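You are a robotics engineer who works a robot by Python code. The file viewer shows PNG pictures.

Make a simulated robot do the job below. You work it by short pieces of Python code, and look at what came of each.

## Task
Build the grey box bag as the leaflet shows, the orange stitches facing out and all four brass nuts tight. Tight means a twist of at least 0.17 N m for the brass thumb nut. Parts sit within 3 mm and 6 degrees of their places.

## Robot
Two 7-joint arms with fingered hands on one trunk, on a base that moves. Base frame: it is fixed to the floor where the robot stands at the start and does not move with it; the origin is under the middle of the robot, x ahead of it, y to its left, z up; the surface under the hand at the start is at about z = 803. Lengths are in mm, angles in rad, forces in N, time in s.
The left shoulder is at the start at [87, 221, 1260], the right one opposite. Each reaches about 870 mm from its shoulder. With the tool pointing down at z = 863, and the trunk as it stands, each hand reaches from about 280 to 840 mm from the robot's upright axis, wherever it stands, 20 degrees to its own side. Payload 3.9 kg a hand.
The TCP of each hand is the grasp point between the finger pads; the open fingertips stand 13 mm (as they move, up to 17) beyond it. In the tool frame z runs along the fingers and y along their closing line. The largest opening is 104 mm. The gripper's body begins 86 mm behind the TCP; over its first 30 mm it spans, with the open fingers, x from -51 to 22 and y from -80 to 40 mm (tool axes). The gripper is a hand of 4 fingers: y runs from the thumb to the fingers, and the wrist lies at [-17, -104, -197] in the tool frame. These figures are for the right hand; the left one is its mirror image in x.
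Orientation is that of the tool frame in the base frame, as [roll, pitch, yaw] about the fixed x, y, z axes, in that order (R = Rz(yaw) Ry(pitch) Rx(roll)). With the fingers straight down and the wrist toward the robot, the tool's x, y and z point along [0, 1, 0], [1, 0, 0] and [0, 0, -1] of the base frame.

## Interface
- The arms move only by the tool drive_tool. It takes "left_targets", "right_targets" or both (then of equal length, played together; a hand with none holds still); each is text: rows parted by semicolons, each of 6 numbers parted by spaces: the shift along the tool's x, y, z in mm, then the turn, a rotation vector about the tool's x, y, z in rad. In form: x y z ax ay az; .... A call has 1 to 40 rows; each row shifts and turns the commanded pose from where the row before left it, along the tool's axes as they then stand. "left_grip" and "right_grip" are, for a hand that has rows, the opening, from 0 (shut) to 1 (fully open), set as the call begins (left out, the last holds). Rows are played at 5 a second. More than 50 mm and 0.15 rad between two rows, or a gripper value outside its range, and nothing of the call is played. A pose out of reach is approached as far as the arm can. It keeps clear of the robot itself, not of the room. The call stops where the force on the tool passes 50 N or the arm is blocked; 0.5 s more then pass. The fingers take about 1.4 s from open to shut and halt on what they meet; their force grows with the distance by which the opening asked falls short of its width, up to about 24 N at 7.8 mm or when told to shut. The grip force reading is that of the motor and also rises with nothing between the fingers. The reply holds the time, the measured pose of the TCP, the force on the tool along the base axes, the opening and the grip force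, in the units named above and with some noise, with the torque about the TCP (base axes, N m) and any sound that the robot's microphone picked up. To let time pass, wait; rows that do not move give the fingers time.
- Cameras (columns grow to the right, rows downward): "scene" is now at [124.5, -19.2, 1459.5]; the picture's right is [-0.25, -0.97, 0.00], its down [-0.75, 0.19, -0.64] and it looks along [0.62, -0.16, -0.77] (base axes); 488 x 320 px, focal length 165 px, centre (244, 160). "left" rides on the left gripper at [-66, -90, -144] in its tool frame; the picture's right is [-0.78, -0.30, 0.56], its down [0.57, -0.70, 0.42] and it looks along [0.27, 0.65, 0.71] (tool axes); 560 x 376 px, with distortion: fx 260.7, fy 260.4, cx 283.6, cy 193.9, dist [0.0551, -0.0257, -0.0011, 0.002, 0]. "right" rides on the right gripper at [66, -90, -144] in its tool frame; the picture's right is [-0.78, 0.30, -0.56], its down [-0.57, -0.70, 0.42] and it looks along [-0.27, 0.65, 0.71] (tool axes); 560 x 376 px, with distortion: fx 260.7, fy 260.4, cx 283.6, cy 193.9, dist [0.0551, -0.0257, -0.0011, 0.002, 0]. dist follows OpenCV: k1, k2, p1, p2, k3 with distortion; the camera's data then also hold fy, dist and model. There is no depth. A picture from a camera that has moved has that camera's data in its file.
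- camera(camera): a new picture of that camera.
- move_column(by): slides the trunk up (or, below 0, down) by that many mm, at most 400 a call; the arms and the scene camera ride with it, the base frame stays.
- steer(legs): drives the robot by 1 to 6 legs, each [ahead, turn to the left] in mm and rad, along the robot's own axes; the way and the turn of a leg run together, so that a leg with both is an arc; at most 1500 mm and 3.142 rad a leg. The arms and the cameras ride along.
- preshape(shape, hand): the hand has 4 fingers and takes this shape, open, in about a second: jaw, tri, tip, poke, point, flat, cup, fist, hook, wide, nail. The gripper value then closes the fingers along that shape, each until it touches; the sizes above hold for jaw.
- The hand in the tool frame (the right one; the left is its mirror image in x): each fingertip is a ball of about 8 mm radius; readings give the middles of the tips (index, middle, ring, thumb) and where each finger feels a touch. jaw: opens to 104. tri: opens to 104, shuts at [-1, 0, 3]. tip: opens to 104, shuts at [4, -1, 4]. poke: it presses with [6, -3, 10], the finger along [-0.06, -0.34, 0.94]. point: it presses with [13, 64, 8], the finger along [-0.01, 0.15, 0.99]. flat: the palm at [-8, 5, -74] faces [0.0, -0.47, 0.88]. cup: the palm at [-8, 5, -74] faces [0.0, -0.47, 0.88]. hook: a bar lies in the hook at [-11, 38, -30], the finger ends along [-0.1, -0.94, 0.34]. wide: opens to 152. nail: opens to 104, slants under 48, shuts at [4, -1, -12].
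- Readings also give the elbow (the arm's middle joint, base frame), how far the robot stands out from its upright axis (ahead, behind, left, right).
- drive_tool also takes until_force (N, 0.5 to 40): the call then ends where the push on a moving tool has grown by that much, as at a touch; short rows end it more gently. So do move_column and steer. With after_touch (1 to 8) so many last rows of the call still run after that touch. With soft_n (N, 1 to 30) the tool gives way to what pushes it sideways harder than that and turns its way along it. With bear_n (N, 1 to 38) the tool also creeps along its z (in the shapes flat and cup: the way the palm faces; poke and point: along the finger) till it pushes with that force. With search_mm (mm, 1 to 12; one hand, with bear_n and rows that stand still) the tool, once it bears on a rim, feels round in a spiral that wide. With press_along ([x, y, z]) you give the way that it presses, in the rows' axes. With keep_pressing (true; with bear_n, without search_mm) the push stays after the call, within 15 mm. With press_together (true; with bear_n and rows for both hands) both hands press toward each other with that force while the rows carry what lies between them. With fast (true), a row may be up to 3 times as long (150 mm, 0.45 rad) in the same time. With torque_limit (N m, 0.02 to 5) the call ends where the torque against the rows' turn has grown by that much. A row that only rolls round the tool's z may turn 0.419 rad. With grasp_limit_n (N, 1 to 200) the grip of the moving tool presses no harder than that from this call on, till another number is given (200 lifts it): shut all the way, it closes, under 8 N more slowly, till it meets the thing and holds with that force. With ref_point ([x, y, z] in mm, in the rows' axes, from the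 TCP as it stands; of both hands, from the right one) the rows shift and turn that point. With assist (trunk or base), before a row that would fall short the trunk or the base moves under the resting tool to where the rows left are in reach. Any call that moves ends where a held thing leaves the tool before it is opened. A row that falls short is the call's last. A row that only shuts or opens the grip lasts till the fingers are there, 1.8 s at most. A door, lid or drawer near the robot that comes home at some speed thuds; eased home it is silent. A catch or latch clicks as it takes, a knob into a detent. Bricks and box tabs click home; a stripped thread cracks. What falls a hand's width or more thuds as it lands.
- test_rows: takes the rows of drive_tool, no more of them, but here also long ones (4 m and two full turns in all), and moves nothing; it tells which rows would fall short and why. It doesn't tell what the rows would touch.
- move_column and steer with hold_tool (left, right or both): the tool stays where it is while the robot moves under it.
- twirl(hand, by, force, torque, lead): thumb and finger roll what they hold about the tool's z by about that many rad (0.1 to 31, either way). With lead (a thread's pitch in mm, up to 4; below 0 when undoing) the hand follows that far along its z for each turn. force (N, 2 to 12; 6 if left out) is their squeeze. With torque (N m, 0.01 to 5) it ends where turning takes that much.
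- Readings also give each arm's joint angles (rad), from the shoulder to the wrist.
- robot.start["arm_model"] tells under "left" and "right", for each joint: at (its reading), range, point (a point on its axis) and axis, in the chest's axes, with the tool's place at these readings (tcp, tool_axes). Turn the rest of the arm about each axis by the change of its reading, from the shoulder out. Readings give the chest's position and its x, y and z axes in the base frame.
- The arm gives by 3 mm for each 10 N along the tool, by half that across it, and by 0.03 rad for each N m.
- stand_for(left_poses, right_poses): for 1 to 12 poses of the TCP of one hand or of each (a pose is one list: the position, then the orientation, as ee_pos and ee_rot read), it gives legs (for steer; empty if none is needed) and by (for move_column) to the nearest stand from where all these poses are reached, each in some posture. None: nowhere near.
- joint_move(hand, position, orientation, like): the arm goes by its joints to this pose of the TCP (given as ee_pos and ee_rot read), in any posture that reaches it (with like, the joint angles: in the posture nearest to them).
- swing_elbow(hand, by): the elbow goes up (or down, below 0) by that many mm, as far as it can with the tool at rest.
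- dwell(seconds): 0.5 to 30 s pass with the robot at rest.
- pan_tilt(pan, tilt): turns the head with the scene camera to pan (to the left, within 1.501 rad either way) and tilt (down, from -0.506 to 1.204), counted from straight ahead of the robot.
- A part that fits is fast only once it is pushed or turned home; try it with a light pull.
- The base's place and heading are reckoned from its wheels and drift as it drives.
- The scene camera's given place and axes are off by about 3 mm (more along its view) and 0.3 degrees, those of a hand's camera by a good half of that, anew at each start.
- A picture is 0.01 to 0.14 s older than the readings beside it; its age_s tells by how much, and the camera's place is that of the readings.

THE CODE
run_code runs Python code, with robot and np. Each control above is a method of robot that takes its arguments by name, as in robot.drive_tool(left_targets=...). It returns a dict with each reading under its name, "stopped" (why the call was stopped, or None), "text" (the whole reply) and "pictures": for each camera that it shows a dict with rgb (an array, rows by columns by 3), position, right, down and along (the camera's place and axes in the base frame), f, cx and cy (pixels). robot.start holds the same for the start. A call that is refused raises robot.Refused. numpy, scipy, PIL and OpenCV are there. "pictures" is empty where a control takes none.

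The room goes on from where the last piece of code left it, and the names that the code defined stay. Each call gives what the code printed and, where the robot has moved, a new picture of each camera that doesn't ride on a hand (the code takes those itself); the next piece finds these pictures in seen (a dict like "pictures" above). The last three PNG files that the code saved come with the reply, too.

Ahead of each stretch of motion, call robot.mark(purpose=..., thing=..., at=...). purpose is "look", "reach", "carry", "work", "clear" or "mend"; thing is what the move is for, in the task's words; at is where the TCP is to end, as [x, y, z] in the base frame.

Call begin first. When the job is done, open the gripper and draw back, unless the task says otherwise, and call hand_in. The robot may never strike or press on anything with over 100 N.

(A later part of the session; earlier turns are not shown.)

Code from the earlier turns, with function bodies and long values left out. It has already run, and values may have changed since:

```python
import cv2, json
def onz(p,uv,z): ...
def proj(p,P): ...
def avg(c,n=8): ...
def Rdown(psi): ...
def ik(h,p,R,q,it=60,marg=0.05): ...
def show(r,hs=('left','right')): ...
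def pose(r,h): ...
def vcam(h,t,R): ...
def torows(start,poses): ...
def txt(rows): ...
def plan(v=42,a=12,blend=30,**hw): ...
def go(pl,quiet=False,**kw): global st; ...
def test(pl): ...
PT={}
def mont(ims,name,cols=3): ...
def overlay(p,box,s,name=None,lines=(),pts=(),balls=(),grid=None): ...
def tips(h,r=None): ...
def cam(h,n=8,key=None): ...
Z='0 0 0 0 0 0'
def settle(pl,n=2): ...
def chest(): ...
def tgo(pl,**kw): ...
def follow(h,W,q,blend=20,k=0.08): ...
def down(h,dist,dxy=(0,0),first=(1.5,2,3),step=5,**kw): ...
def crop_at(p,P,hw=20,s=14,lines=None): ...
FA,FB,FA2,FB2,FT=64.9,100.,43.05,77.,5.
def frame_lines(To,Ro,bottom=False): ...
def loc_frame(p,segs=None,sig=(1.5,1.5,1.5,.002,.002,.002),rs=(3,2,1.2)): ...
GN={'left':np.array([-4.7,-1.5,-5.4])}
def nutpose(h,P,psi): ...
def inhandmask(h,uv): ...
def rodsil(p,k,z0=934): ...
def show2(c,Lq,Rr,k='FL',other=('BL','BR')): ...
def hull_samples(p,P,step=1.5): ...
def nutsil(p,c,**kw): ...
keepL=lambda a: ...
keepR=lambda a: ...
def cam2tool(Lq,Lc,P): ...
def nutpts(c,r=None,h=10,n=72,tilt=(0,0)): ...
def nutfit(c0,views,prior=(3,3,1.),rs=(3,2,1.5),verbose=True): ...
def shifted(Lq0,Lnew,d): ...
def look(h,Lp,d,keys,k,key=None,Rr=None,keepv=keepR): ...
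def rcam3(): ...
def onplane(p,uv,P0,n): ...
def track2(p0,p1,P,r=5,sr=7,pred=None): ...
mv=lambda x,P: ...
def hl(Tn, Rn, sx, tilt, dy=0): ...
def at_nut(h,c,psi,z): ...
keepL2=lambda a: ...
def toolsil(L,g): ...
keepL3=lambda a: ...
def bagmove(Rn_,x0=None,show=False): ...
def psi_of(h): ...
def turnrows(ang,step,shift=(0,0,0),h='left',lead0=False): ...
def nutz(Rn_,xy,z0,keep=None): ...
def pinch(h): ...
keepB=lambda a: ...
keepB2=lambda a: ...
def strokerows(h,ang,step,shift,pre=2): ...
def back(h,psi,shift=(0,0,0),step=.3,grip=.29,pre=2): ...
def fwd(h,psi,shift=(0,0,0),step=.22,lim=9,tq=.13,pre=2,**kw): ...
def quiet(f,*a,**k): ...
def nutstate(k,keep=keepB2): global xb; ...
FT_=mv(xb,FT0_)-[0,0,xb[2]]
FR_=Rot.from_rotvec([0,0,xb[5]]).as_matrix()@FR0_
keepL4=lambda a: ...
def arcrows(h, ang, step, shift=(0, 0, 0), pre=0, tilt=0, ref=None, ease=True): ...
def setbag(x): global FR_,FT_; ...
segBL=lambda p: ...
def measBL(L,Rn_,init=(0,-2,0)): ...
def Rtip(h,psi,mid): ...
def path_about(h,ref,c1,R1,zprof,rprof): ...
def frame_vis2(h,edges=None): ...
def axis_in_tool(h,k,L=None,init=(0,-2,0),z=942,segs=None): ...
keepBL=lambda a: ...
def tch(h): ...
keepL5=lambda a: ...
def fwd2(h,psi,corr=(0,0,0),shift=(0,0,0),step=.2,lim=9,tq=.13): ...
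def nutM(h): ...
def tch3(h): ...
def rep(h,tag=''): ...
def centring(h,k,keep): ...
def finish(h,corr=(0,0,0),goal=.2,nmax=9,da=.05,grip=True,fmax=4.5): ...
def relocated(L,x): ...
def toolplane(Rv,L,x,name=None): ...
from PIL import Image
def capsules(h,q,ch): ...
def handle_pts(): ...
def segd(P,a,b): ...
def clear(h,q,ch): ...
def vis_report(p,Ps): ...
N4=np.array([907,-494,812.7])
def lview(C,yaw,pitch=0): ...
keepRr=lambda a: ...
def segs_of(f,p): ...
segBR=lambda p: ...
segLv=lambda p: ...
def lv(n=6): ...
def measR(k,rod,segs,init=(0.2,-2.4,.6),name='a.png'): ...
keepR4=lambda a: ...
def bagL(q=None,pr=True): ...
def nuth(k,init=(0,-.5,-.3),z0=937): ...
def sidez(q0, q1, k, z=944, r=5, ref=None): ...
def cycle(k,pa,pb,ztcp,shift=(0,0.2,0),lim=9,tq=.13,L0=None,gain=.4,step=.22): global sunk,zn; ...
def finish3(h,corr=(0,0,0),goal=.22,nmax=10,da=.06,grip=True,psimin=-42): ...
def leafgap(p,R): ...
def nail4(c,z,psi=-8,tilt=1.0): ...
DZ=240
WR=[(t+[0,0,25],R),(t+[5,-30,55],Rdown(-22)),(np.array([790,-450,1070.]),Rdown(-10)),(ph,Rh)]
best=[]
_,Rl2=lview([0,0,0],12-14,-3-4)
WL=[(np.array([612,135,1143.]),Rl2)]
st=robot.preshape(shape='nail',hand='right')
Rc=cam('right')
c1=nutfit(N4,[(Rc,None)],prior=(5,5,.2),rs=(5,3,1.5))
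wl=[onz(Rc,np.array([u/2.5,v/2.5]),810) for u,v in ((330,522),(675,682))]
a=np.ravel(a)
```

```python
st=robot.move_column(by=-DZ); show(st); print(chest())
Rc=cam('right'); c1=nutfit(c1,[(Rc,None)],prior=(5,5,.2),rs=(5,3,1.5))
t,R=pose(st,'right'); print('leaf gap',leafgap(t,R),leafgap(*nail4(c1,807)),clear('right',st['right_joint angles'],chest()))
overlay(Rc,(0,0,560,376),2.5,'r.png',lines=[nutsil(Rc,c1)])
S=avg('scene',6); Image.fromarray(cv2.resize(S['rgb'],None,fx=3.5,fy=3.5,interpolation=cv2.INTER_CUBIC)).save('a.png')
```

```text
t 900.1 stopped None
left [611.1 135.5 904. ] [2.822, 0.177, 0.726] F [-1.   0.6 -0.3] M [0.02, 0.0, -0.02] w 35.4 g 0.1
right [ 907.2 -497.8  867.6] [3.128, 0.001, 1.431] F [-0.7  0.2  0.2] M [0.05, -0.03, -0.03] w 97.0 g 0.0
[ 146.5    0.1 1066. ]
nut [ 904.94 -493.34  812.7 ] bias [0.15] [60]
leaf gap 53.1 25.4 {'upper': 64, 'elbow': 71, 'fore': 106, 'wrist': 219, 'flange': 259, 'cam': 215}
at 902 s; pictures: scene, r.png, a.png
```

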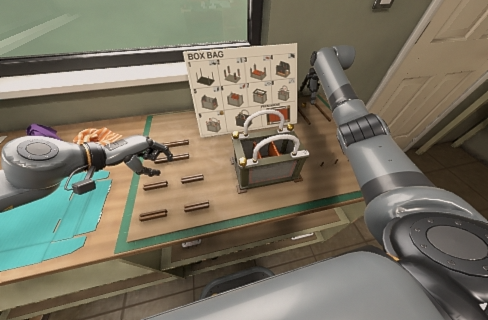

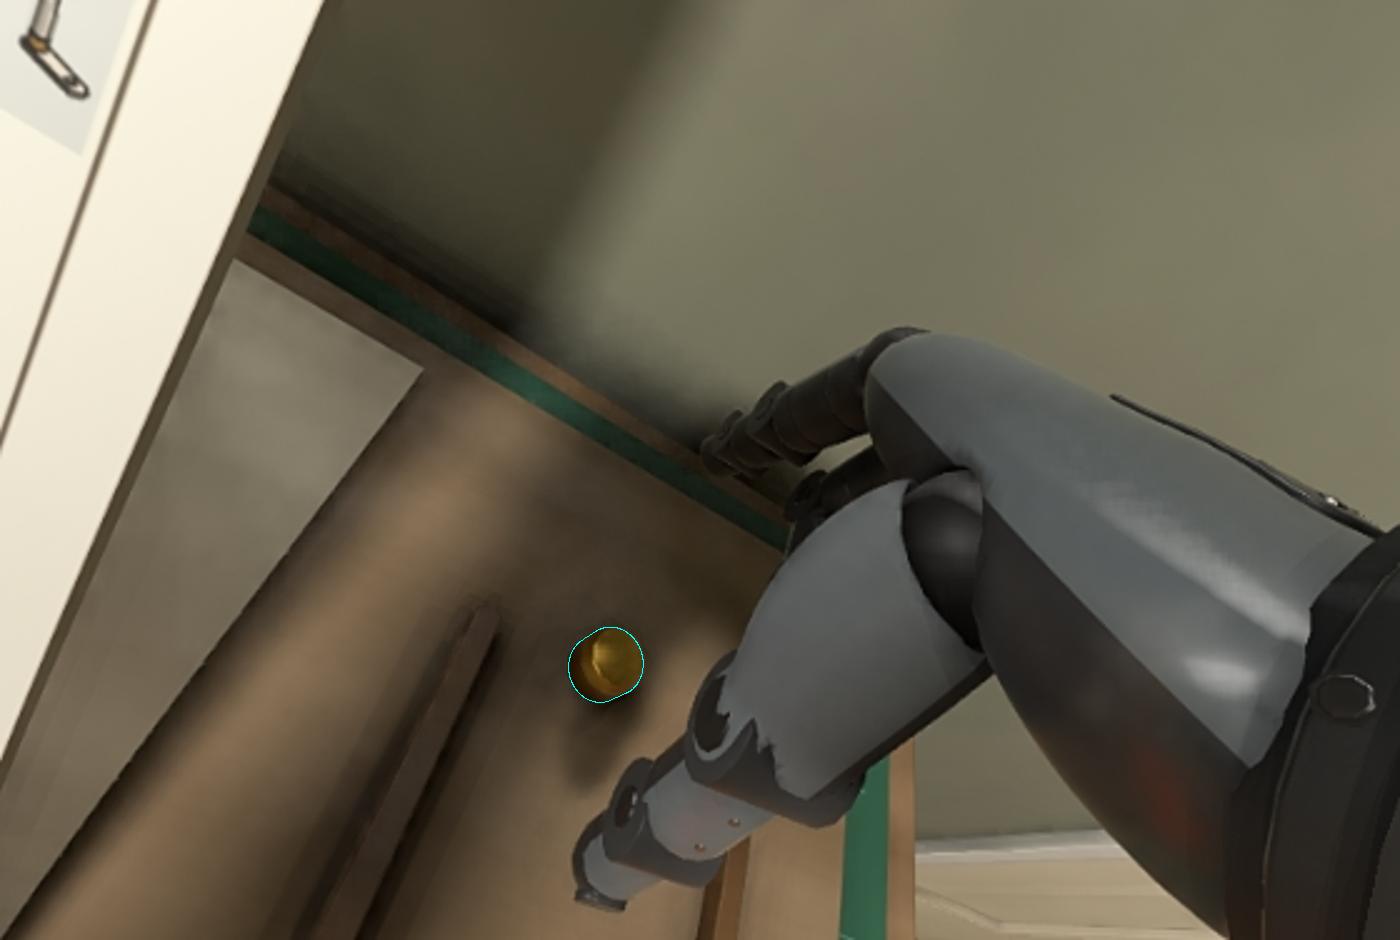

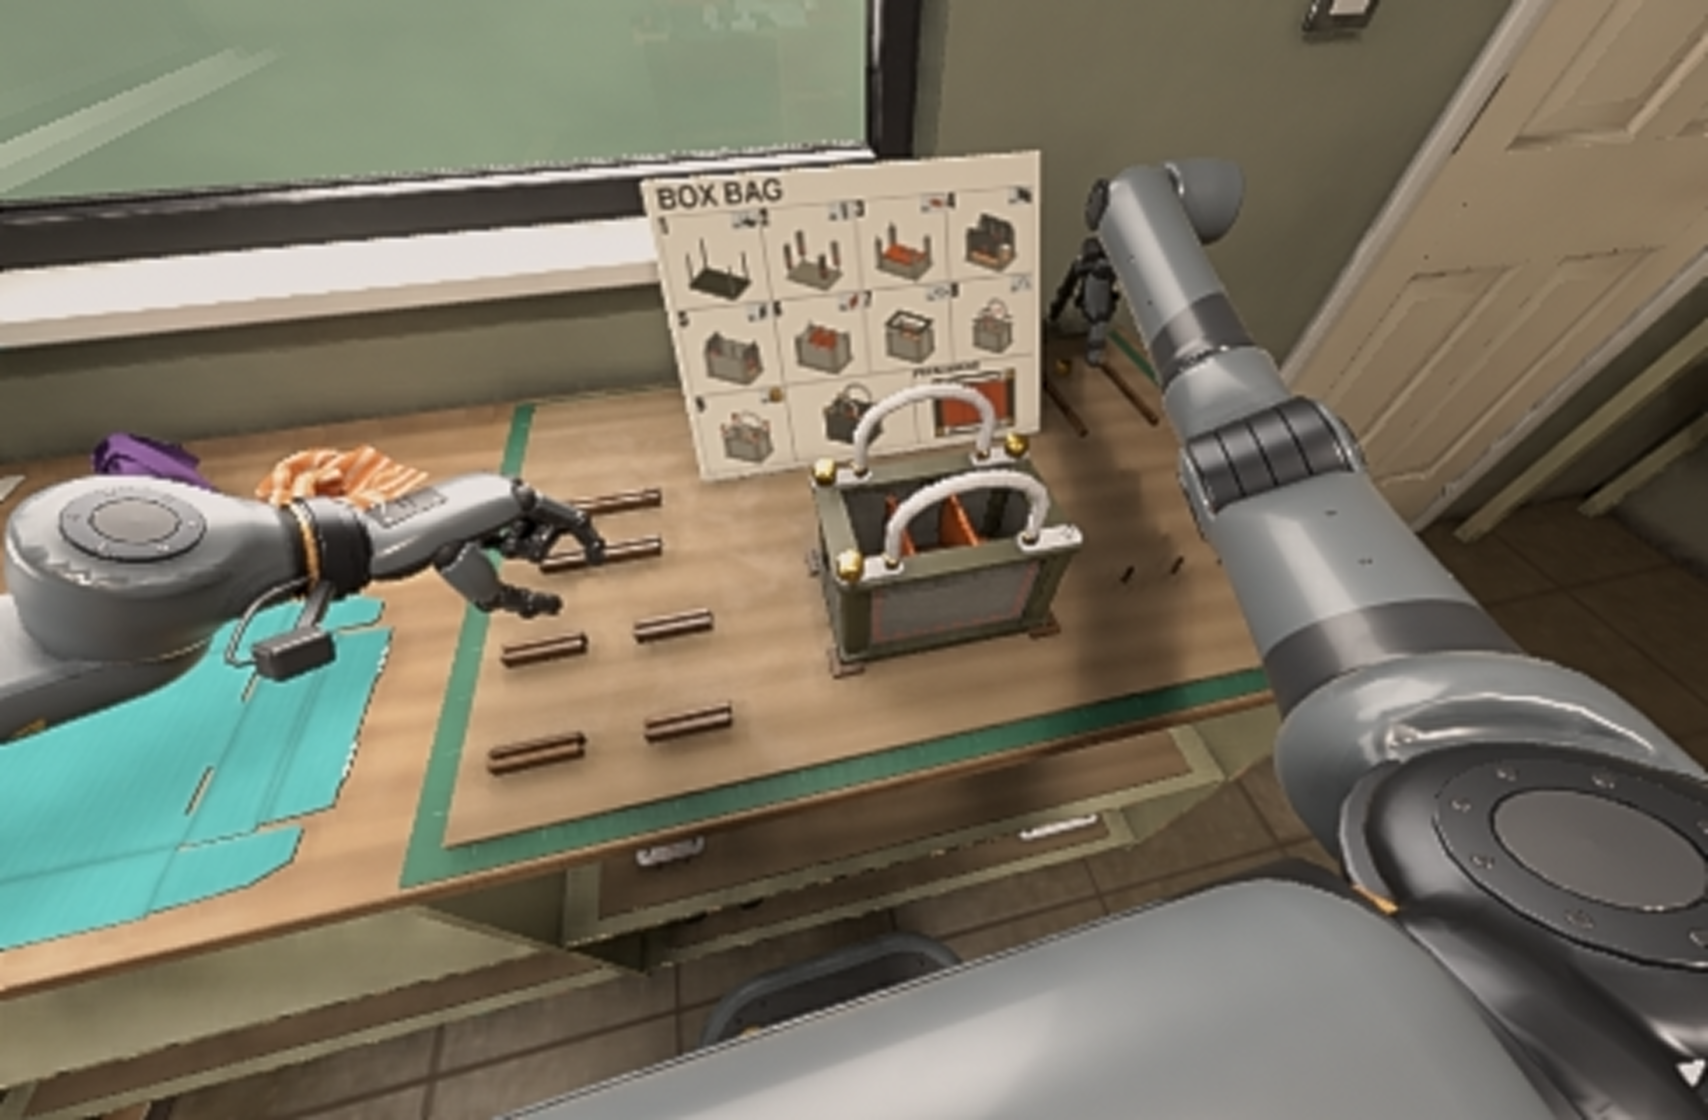

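```python
p,R=nail4(c1,823,tilt=.4)
tgo(settle(plan(right=[(p,R)],v=12,a=5),2),right_grip=.32)
print(st['right_joint angles'],st['right_elbow'],clear('right',st['right_joint angles'],chest()),st['right_fingertips'])
Rc=cam('right')
c1=nutfit(c1,[(Rc,keepRr)],prior=(4,4,.2),rs=(4,3,1.5))
t,R=pose(st,'right'); gt=R.T@(c1-t); print('nut in tool',gt)
mont([crop_at(Rc,c1+[0,0,7],45,8,[(nutsil(Rc,c1),(255,0,0))]),overlay(Rc,(0,0,560,376),1.9)],'a.png',cols=2)
```

```text
t 906.5 stopped None
right [ 905.5 -496.5  822.3] [3.128, 0.001, 1.431] F [ 0.5  0.1 -1.2] M [0.01, 0.01, 0.01] w 32.6 g 0.1
right joints allow a turn about the tool's z of: [0.873, -0.175]
right_mean force [0.16, 0.0, -0.31]
[1.007, 0.691, -0.157, 0.642, 0.668, -1.058, -0.054] [475.8, -358.2, 991.4] {'upper': 52, 'elbow': 58, 'fore': 90, 'wrist': 198, 'flange': 240, 'cam': 203} [[9.9, 22.5, -12.5], [-11.2, -4.1, -45.8], [-29.8, -7.1, -53.5], [1.0, -25.2, -12.8]]
nut [ 904.6  -491.62  812.7 ] bias [0.14] [49]
nut in tool [ 4.72 -1.7   9.57]
at 906 s; pictures: scene
```

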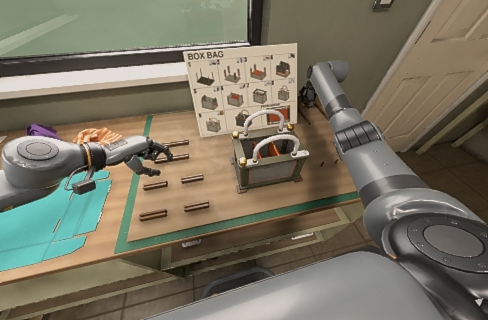

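```python
down('right',18,dxy=(0,0.2),first=(3,4),step=4,until_force=2.5)
print(st['right_fingertips'])
Rc=cam('right')
c1=nutfit(c1,[(Rc,keepRr)],prior=(3,3,.2),rs=(4,3,1.5))
t,R=pose(st,'right'); print('nut in tool',R.T@(c1-t))
mont([crop_at(Rc,c1+[0,0,7],45,8,[(nutsil(Rc,c1),(255,0,0))]),overlay(Rc,(0,0,560,376),1.6)],'a.png',cols=2)
```

```text
t 908.1 stopped stopped in row 5 (right hand): the force on the tool changed by as much as was asked; the commanded pose now lies on the row's line, as far along as the tool got
right [ 905.9 -496.2  807.3] [3.128, 0.001, 1.431] F [0.6 0.1 0.9] M [0.03, 0.0, 0.0] w 33.0 g 0.1
right joints allow a turn about the tool's z of: [0.873, -0.175]
stopped in row 5 (right hand): the force on the tool changed by as much as was asked; the commanded pose now lies on the row's line, as far along as the tool got
right_touch [None, None, None, [6.3, -21.2, -4.1]]
[[9.9, 22.5, -12.5], [-11.2, -4.1, -45.8], [-29.8, -7.1, -53.5], [1.0, -25.2, -12.8]]
nut [ 904.53 -491.23  812.71] bias [0.09] [58]
nut in tool [ 4.72 -1.98 -5.44]
at 908 s; pictures: scene, a.png
```

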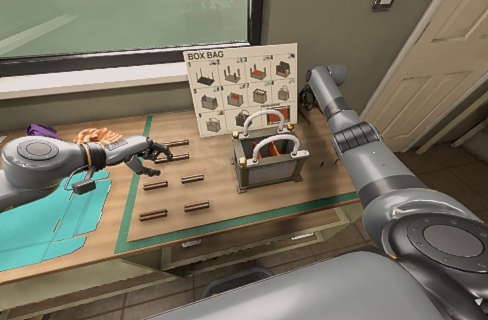

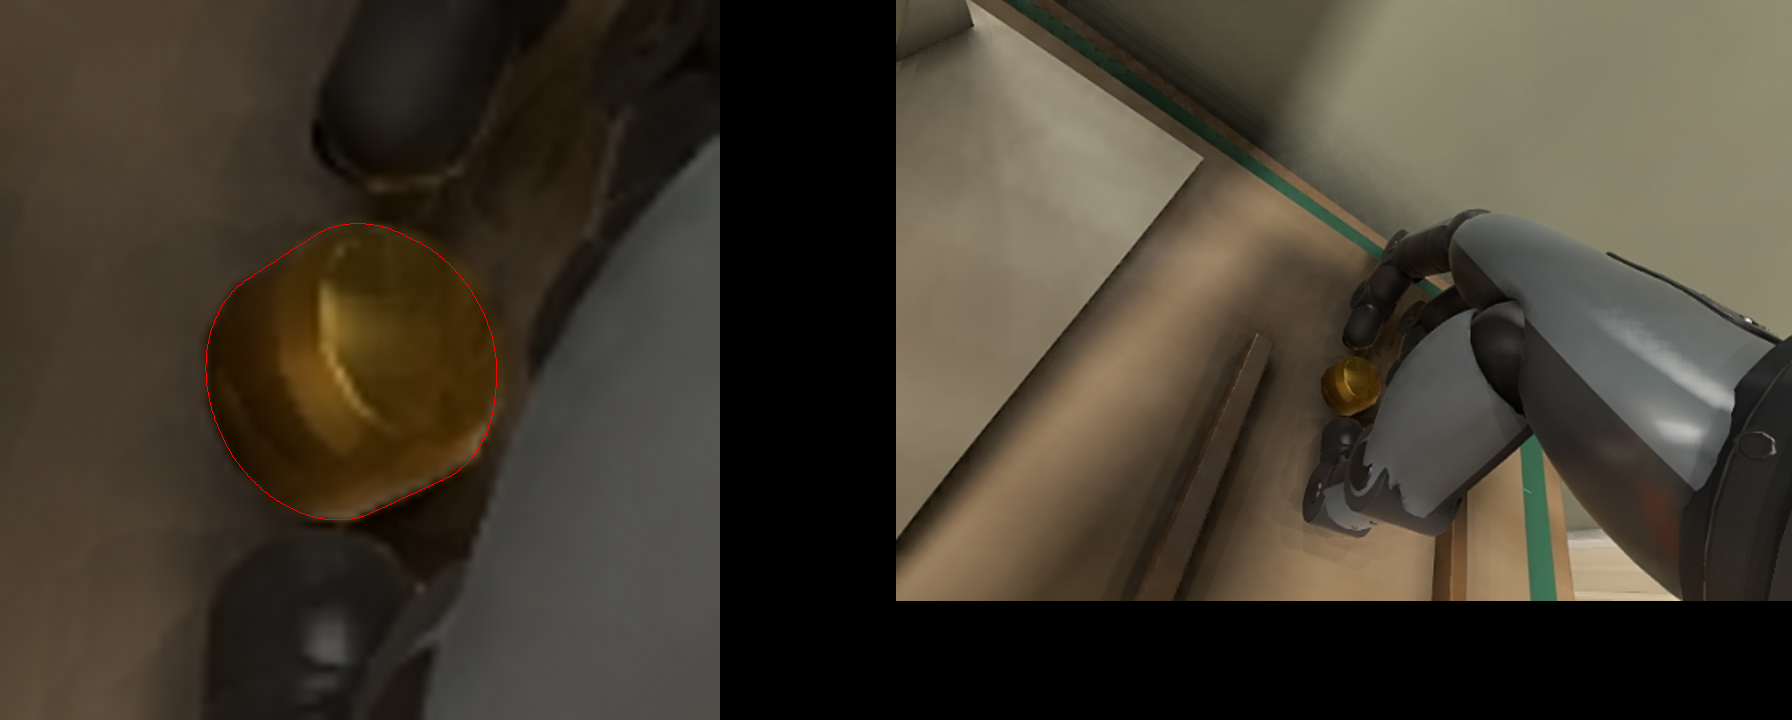

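```python
go({'right_targets':'; '.join([Z]*3)},right_grip=0,grasp_limit_n=5,bear_n=3,quiet=True); rep('right','grip'); print(st['right_fingertips'],st.get('right_touch'))
Rc=cam('right'); c=nutfit(c1,[(Rc,keepRr)],prior=(3,3,.2)); gt=cam2tool(Rc,Rc,c); print(gt)
assert 14<st['right_width']<20 and st['right_touch'][0] and st['right_touch'][3]
GN['right']=np.array([gt[0],gt[1],-5.5])
ph,Rh=nutpose('right',PT['FRt']+[0,0,9],10)
robot.mark(purpose='carry',thing='last brass nut',at=(ph-[0,0,14]).tolist())
st=robot.move_column(by=320); show(st); print(chest(),st.get('right_touch'),st['right_fingertips'])
Rc=cam('right'); t,R=pose(st,'right'); c=nutfit(t+R@GN['right'],[(Rc,keepRr)],prior=(2,2,.3)); print(cam2tool(Rc,Rc,c))
crop_at(Rc,c+[0,0,7],45,8,[(nutsil(Rc,c),(255,0,0))]).save('a.png')
Wr=[(np.array([720,-400,1060.]),Rdown(0)),(np.array([560,-300,985.]),Rdown(9)),(ph+[0,-3,16],Rh),(ph,Rh)]
for p_,ps,q_1,el in follow('right',Wr,st['right_joint angles'],k=0)[::12]: print(p_.round(),q_1.round(2),el.round(),clear('right',q_1,chest()))
pl=settle(plan(right=Wr,v=42,a=7,blend=25),3); test(pl)
```

```text
grip t 910.3 psi -8.0 pinch [ 907.4 -497.4  807.1] F [-0.4, 0.5, 2.4] M [0.04, 0.0, 0.01] w 16.8 g 5.1   []
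[[8.1, 13.2, -12.0], [-11.1, -4.1, -55.0], [-30.0, -6.3, -62.3], [0.5, -17.4, -13.8]] [[5.5, 9.4, -10.9], None, None, [2.6, -12.0, -11.8]]
nut [ 904.85 -492.03  812.74] bias [0.52] [59]
[ 4.02 -1.95 -5.68]
t 914.7 stopped None
left [ 612.   135.4 1224.1] [2.822, 0.18, 0.724] F [ 1.2 -0.6 -0.2] M [0.0, -0.03, 0.0] w 35.4 g 0.0
right [ 906.5 -497.3 1124.3] [3.132, 0.001, 1.432] F [ 0.2 -0.8  0.1] M [-0.04, 0.01, -0.03] w 15.9 g 4.7
[ 146.5   -0.6 1386.2] [[6.6, 7.9, -11.8], None, None, [2.5, -11.3, -14.4]] [[7.8, 13.3, -11.0], [-10.9, -3.6, -56.2], [-30.1, -5.0, -62.3], [1.6, -18.5, -13.9]]
nut [ 905.11 -492.49 1129.81] bias [0.3] [55]
[ 4.56 -1.99 -5.54]
[ 906. -497. 1124.] [ 1.02  0.68 -0.18  0.57  0.68 -1.01 -0.08] [ 480. -352. 1315.] {'upper': 287, 'elbow': 293, 'fore': 312, 'wrist': 384, 'flange': 392, 'cam': 360}
[ 856. -471. 1107.] [ 0.66  0.69 -0.06  1.13  0.62 -1.17  0.06] [ 417. -384. 1238.] {'upper': 256, 'elbow': 256, 'fore': 272, 'wrist': 332, 'flange': 342, 'cam': 311}
[ 805. -444. 1089.] [ 0.43  0.68 -0.01  1.45  0.6  -1.24  0.12] [ 364. -394. 1198.] {'upper': 258, 'elbow': 240, 'fore': 252, 'wrist': 291, 'flange': 294, 'cam': 266}
[ 754. -418. 1072.] [ 0.24  0.65  0.02  1.69  0.58 -1.27  0.16] [ 314. -396. 1172.] {'upper': 274, 'elbow': 233, 'fore': 239, 'wrist': 258, 'flange': 249, 'cam': 229}
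[ 704. -390. 1053.] [ 0.06  0.62  0.03  1.89  0.55 -1.27  0.17] [ 263. -392. 1153.] {'upper': 297, 'elbow': 237, 'fore': 223, 'wrist': 233, 'flange': 209, 'cam': 200}
[ 657. -361. 1030.] [-0.11  0.58  0.01  2.05  0.5  -1.24  0.17] [ 214. -382. 1143.] {'upper': 325, 'elbow': 250, 'fore': 202, 'wrist': 201, 'flange': 174, 'cam': 171}
[ 610. -331. 1008.] [-0.27  0.54 -0.03  2.18  0.44 -1.18  0.15] [ 164. -370. 1140.] {'upper': 361, 'elbow': 273, 'fore': 179, 'wrist': 173, 'flange': 145, 'cam': 138}
[ 563. -301.  986.] [-0.43  0.5  -0.1   2.27  0.35 -1.1   0.13] [ 115. -354. 1145.] {'upper': 399, 'elbow': 303, 'fore': 163, 'wrist': 157, 'flange': 106, 'cam': 121}
[ 531. -265.  955.] [-0.54  0.43 -0.22  2.28  0.21 -1.01  0.14] [  84. -330. 1148.] {'upper': 417, 'elbow': 321, 'fore': 145, 'wrist': 139, 'flange': 67, 'cam': 109}
20 rows: every row is in reach
right fingertips at the last pose, as now bent (base frame): [[541.0, -253.0, 960.0], [528.0, -274.0, 1004.0], [530.0, -294.0, 1010.0], [512.0, -265.0, 961.0]]
at 915 s; pictures: scene, a.png
```

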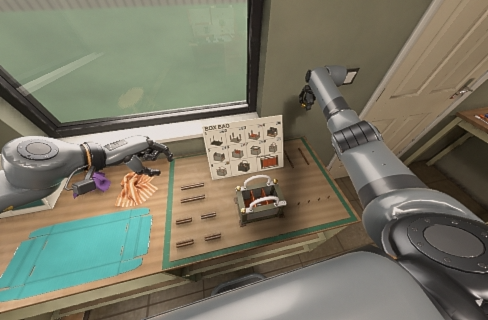

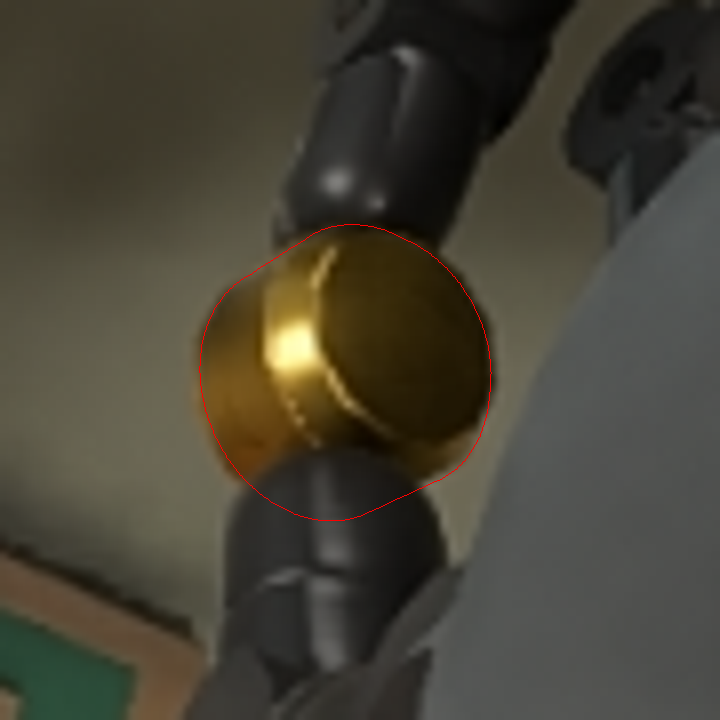

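```python
GN['right']=np.array([4.3,-2.0,-5.6])
ph,Rh=nutpose('right',PT['FRt']+[0,0,9.5],10); Wr[-2:]=[(ph+[0,-3,16],Rh),(ph,Rh)]
tgo(settle(plan(right=Wr,v=42,a=7,blend=25),3)); print(st['right_fingertips'],st.get('right_touch'),chest(),st['right_joint angles'])
R130=cam('right',key='R130'); L130=cam('left',key='L130')
t,R=pose(st,'right'); c=t+R@GN['right']; print(c,PT['FRt'])
overlay(R130,(0,0,560,376),2.5,'r.png',lines=[nutsil(R130,c)]+frame_lines(FT_,FR_)+[rodsil(R130,'FR')])
overlay(L130,(380,80,560,300),6,'l.png',lines=[nutsil(L130,c),rodsil(L130,'FR')]+frame_lines(FT_,FR_))
```

```text
t 918.8 stopped None
right [ 529.1 -265.1  946.7] [-3.141, -0.001, 1.748] F [ 0.6 -0.4 -0.7] M [0.01, -0.02, 0.0] w 15.9 g 5.1
right joints allow a turn about the tool's z of: [0.698, -4.712]
right_mean force [0.27, -0.2, -0.19]
right_touch [[6.5, 7.6, -11.3], None, None, [1.8, -11.6, -13.9]]
[[7.8, 13.3, -11.0], [-10.9, -3.6, -56.2], [-30.1, -5.0, -62.3], [1.6, -18.5, -13.9]] [[6.5, 7.6, -11.3], None, None, [1.8, -11.6, -13.9]] [ 146.1   -0.4 1386.2] [-0.541, 0.431, -0.227, 2.264, 0.204, -0.984, 0.133]
[ 526.38 -261.22  952.31] [ 528.25 -259.6   943.08]
at 919 s; pictures: scene, r.png, l.png
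```

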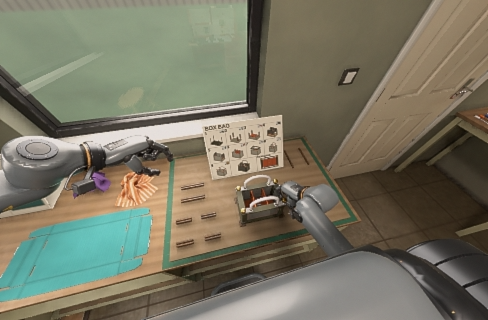

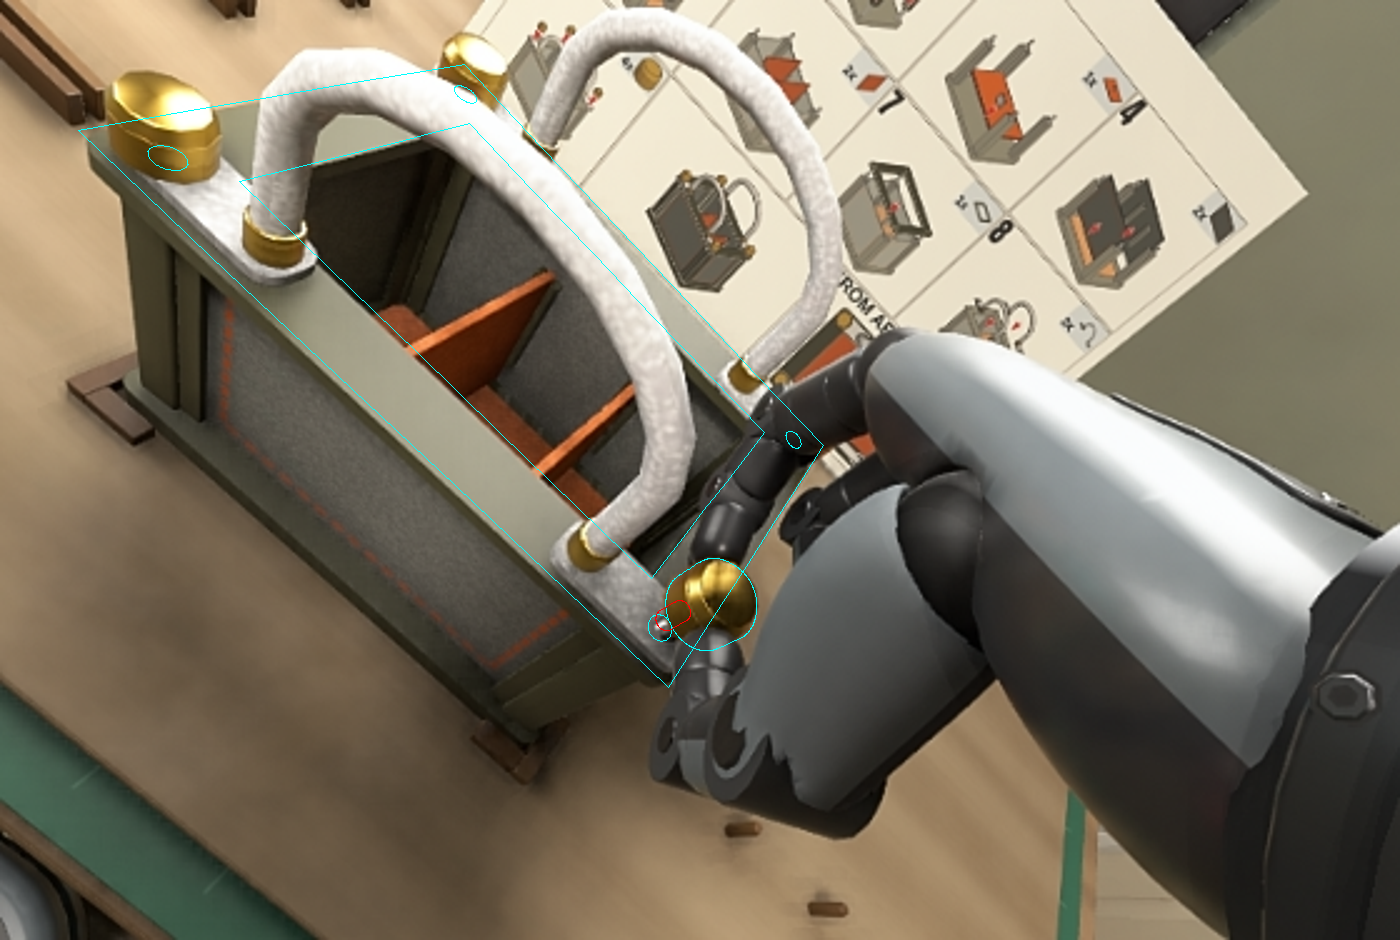

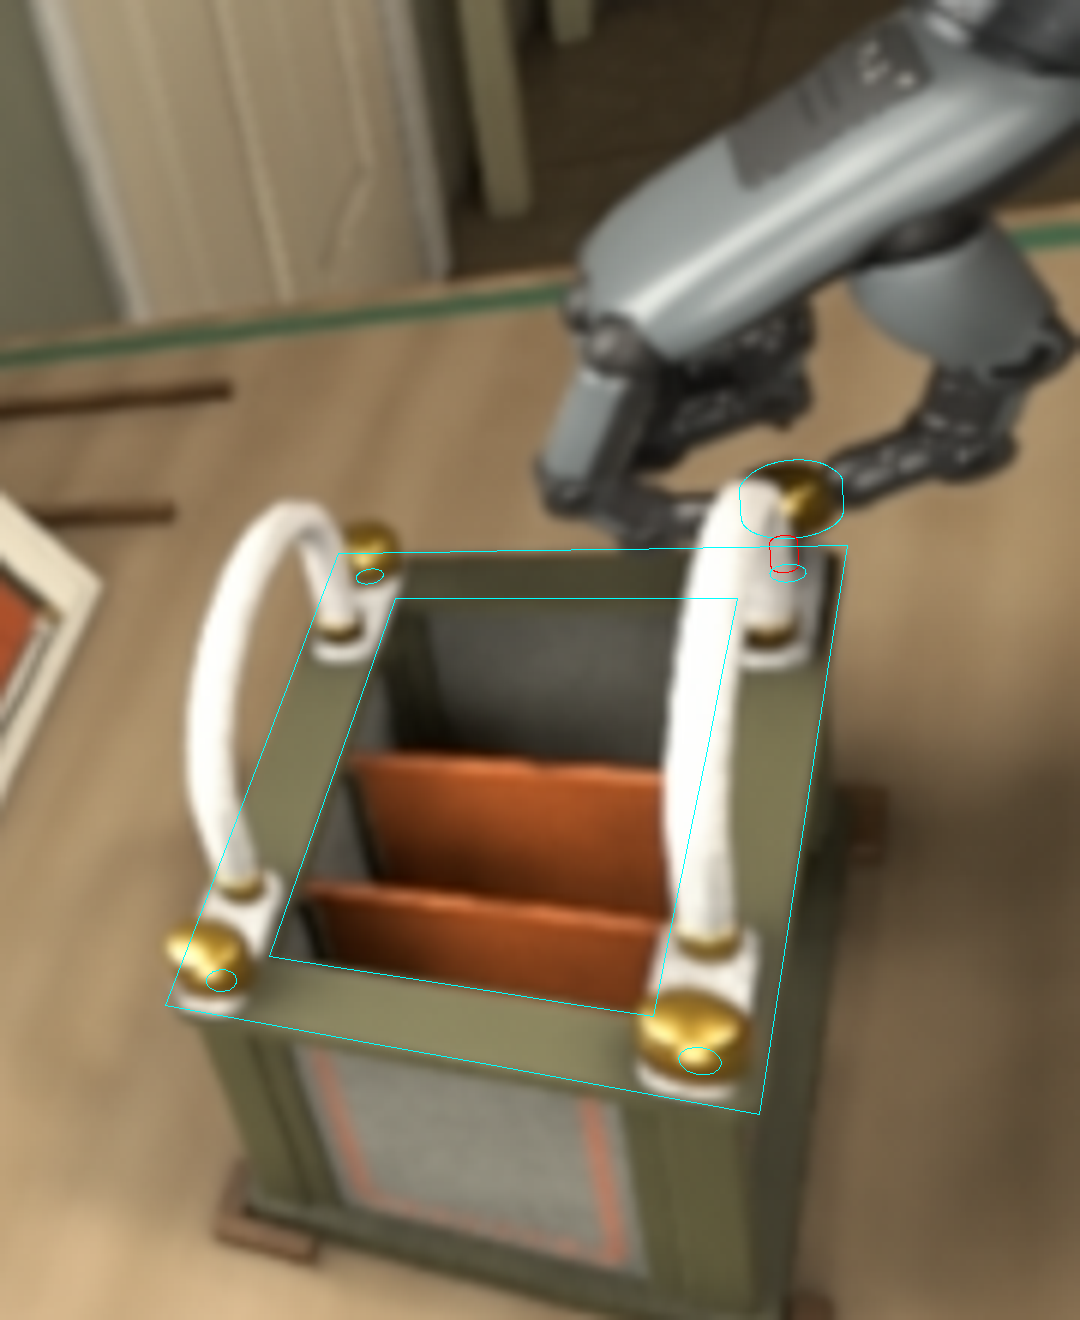

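```python
segFR=lambda p:[(p,[-FA,80,0],[-FA,-80,0]),(p,[-FA2,42,0],[-FA2,-42,0]),(p,[FA2,25,0],[FA2,-10,0]),(p,[FA,35,0],[FA,-10,0]),(p,[-15,FB2,0],[20,FB2,0]),(p,[-25,FB,0],[-14,FB,0]),(p,[-40,-FB2,0],[-22,-FB2,0])]
g,Rq,_=axis_in_tool('right','FR',R130,init=(0,-1,0),segs=segFR,z=952); print('rod axis in tool',g)
segLv=lambda p:[(p,[-FA,80,0],[-FA,-80,0]),(p,[FA2,60,0],[FA2,-60,0]),(p,[FA,45,0],[FA,-45,0]),(p,[-30,FB2,0],[38,FB2,0]),(p,[-35,FB,0],[40,FB,0]),(p,[-25,-FB2,0],[38,-FB2,0]),(p,[-20,-FB,0],[-2,-FB,0]),(p,[18,-FB,0],[40,-FB,0])]
Lview=loc_frame(L130,segLv,rs=(4,2.5,1.2),sig=(2,2,1.5,.003,.003,.003))
t,R=R130['ee']; cpred=t+R@GN['right']+Rq['position']-R130['position']
c=nutfit(cpred,[(Rq,keepRr)],prior=(2,2,.3)); print('offset',c-PT['FRt'],'tool',cam2tool(Rq,R130,c))
hole=lambda k,r,z:np.array([np.r_[PT[k+'t'][:2]+r*np.array([np.cos(a),np.sin(a)]),z] for a in np.linspace(0,2*np.pi,40)])
mont([crop_at(Rq,c-[0,0,10],26,17,[nutsil(Rq,c),rodsil(Rq,'FR'),(hole('FR',4.3,934.1),(0,255,0))]+segs_of(segFR,Rq)),crop_at(Rq,c-[0,0,10],26,17,[])],'a.png',2)
mont([overlay(Rq,(0,0,330,376),3,lines=segs_of(segFR,Rq)),overlay(Lview,(390,140,560,300),5,lines=segs_of(segLv,Lview)+[nutsil(Lview,c)])],'c.png',2)
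```

```text
loc_frame [1.36 1.35 0.23] [ 1.13 -0.86 -0.85] [-0.06, 0.09, 0.4, -0.62, -0.06, 0.04, 0.05]
rod axis in tool [ 5.41 -1.36 -5.03]
loc_frame [ 0.74  0.3  -0.66] [-1.95  0.23 -1.77] [-0.05, 0.14, 0.05, -0.09, -0.05, 0.1, 0.26, 0.01]
nut [ 527.47 -260.6   952.58] bias [0.33] [54]
offset [-0.78 -1.    9.49] tool [ 4.56 -2.31 -5.61]
at 919 s; pictures: a.png, c.png
```

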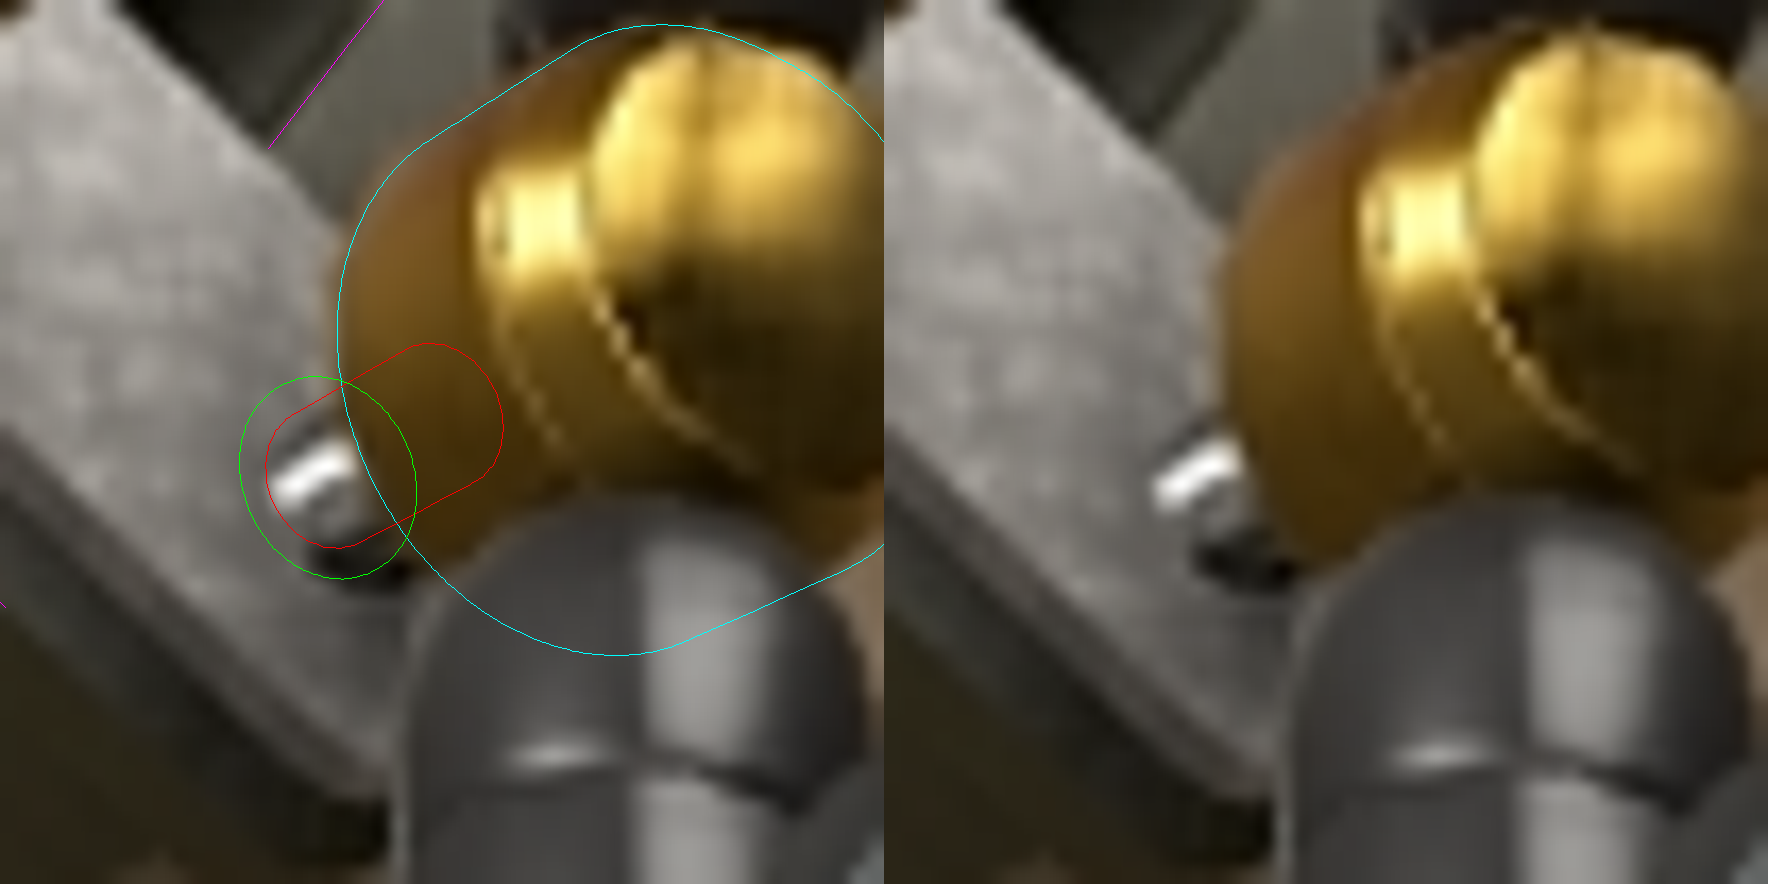

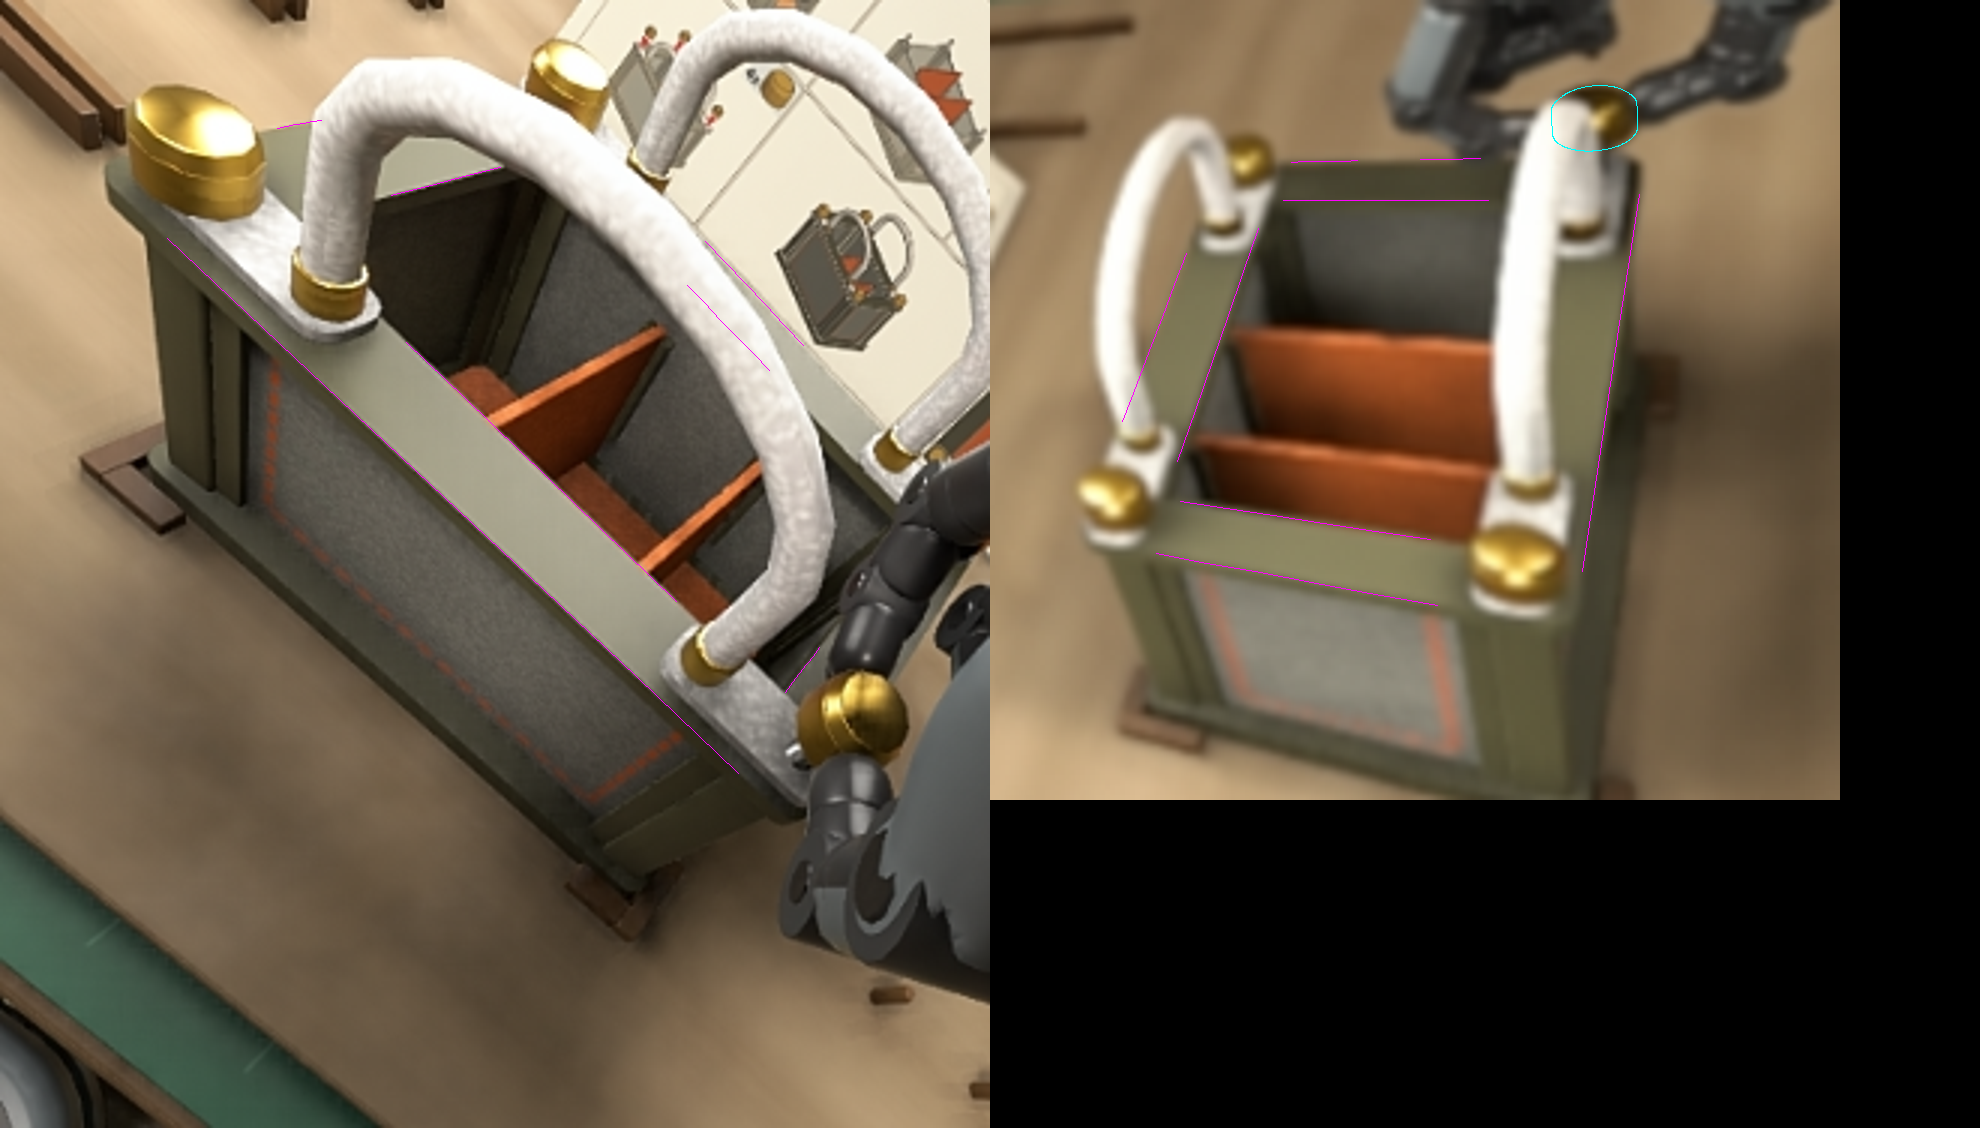

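```python
PT['FRt']=np.array([528.1,-260.7,943.0])
segFR=lambda p:[(p,[-FA,80,0],[-FA,-80,0]),(p,[-FA2,42,0],[-FA2,-42,0]),(p,[FA2,-28,0],[FA2,-45,0]),(p,[-15,FB2,0],[20,FB2,0]),(p,[-25,FB,0],[-14,FB,0]),(p,[-40,-FB2,0],[-24,-FB2,0])]
t,R=pose(st,'right')
P=[(t+np.array([0.6,-0.1,-6.3])*s,R) for s in (.35,.75,1)]
go(settle({'right_targets':txt(torows((t,R),P))},2),quiet=True); rep('right')
def measR(k,segs,init=(1.3,1.3,.2),name='a.png'):
    Rc=cam('right'); g,Rq,_=axis_in_tool('right',k,Rc,init=init,segs=segs,z=946); Lq=lv(); rod=PT[k+'t']
    t,R=Rc['ee']; cpred=t+R@GN['right']+Rq['position']-Rc['position']
    c=nutfit(cpred,[(Rq,keepRr)],prior=(2,2,.3)); print('offset',c-rod,'tool',cam2tool(Rq,Rc,c),'pred',cpred-rod)
    mont([crop_at(Rq,c+[0,0,0],35,12,[nutsil(Rq,c),rodsil(Rq,k)]+segs_of(segs,Rq)),crop_at(Lq,c+[0,0,0],21,20,[nutsil(Lq,c),rodsil(Lq,k)])],name,2)
    return Rq,c
Rq,c=measR('FR',segFR)
```

```text
t 919.9 psi 10.2 pinch [ 533.1 -264.9  940.7] F [0.1, -1.0, -0.2] M [-0.04, 0.02, 0.01] w 15.9 g 5.1   []
loc_frame [-1.2  -1.47  0.29] [ 0.53 -0.33 -1.22] [-0.06, 0.08, -0.21, -0.03, -0.03, 0.06]
nut [ 529.01 -260.31  946.82] bias [0.23] [52]
offset [0.91 0.39 3.82] tool [ 4.56 -2.11 -5.62] pred [1.07 0.2  3.8 ]
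at 920 s; pictures: scene, a.png
```

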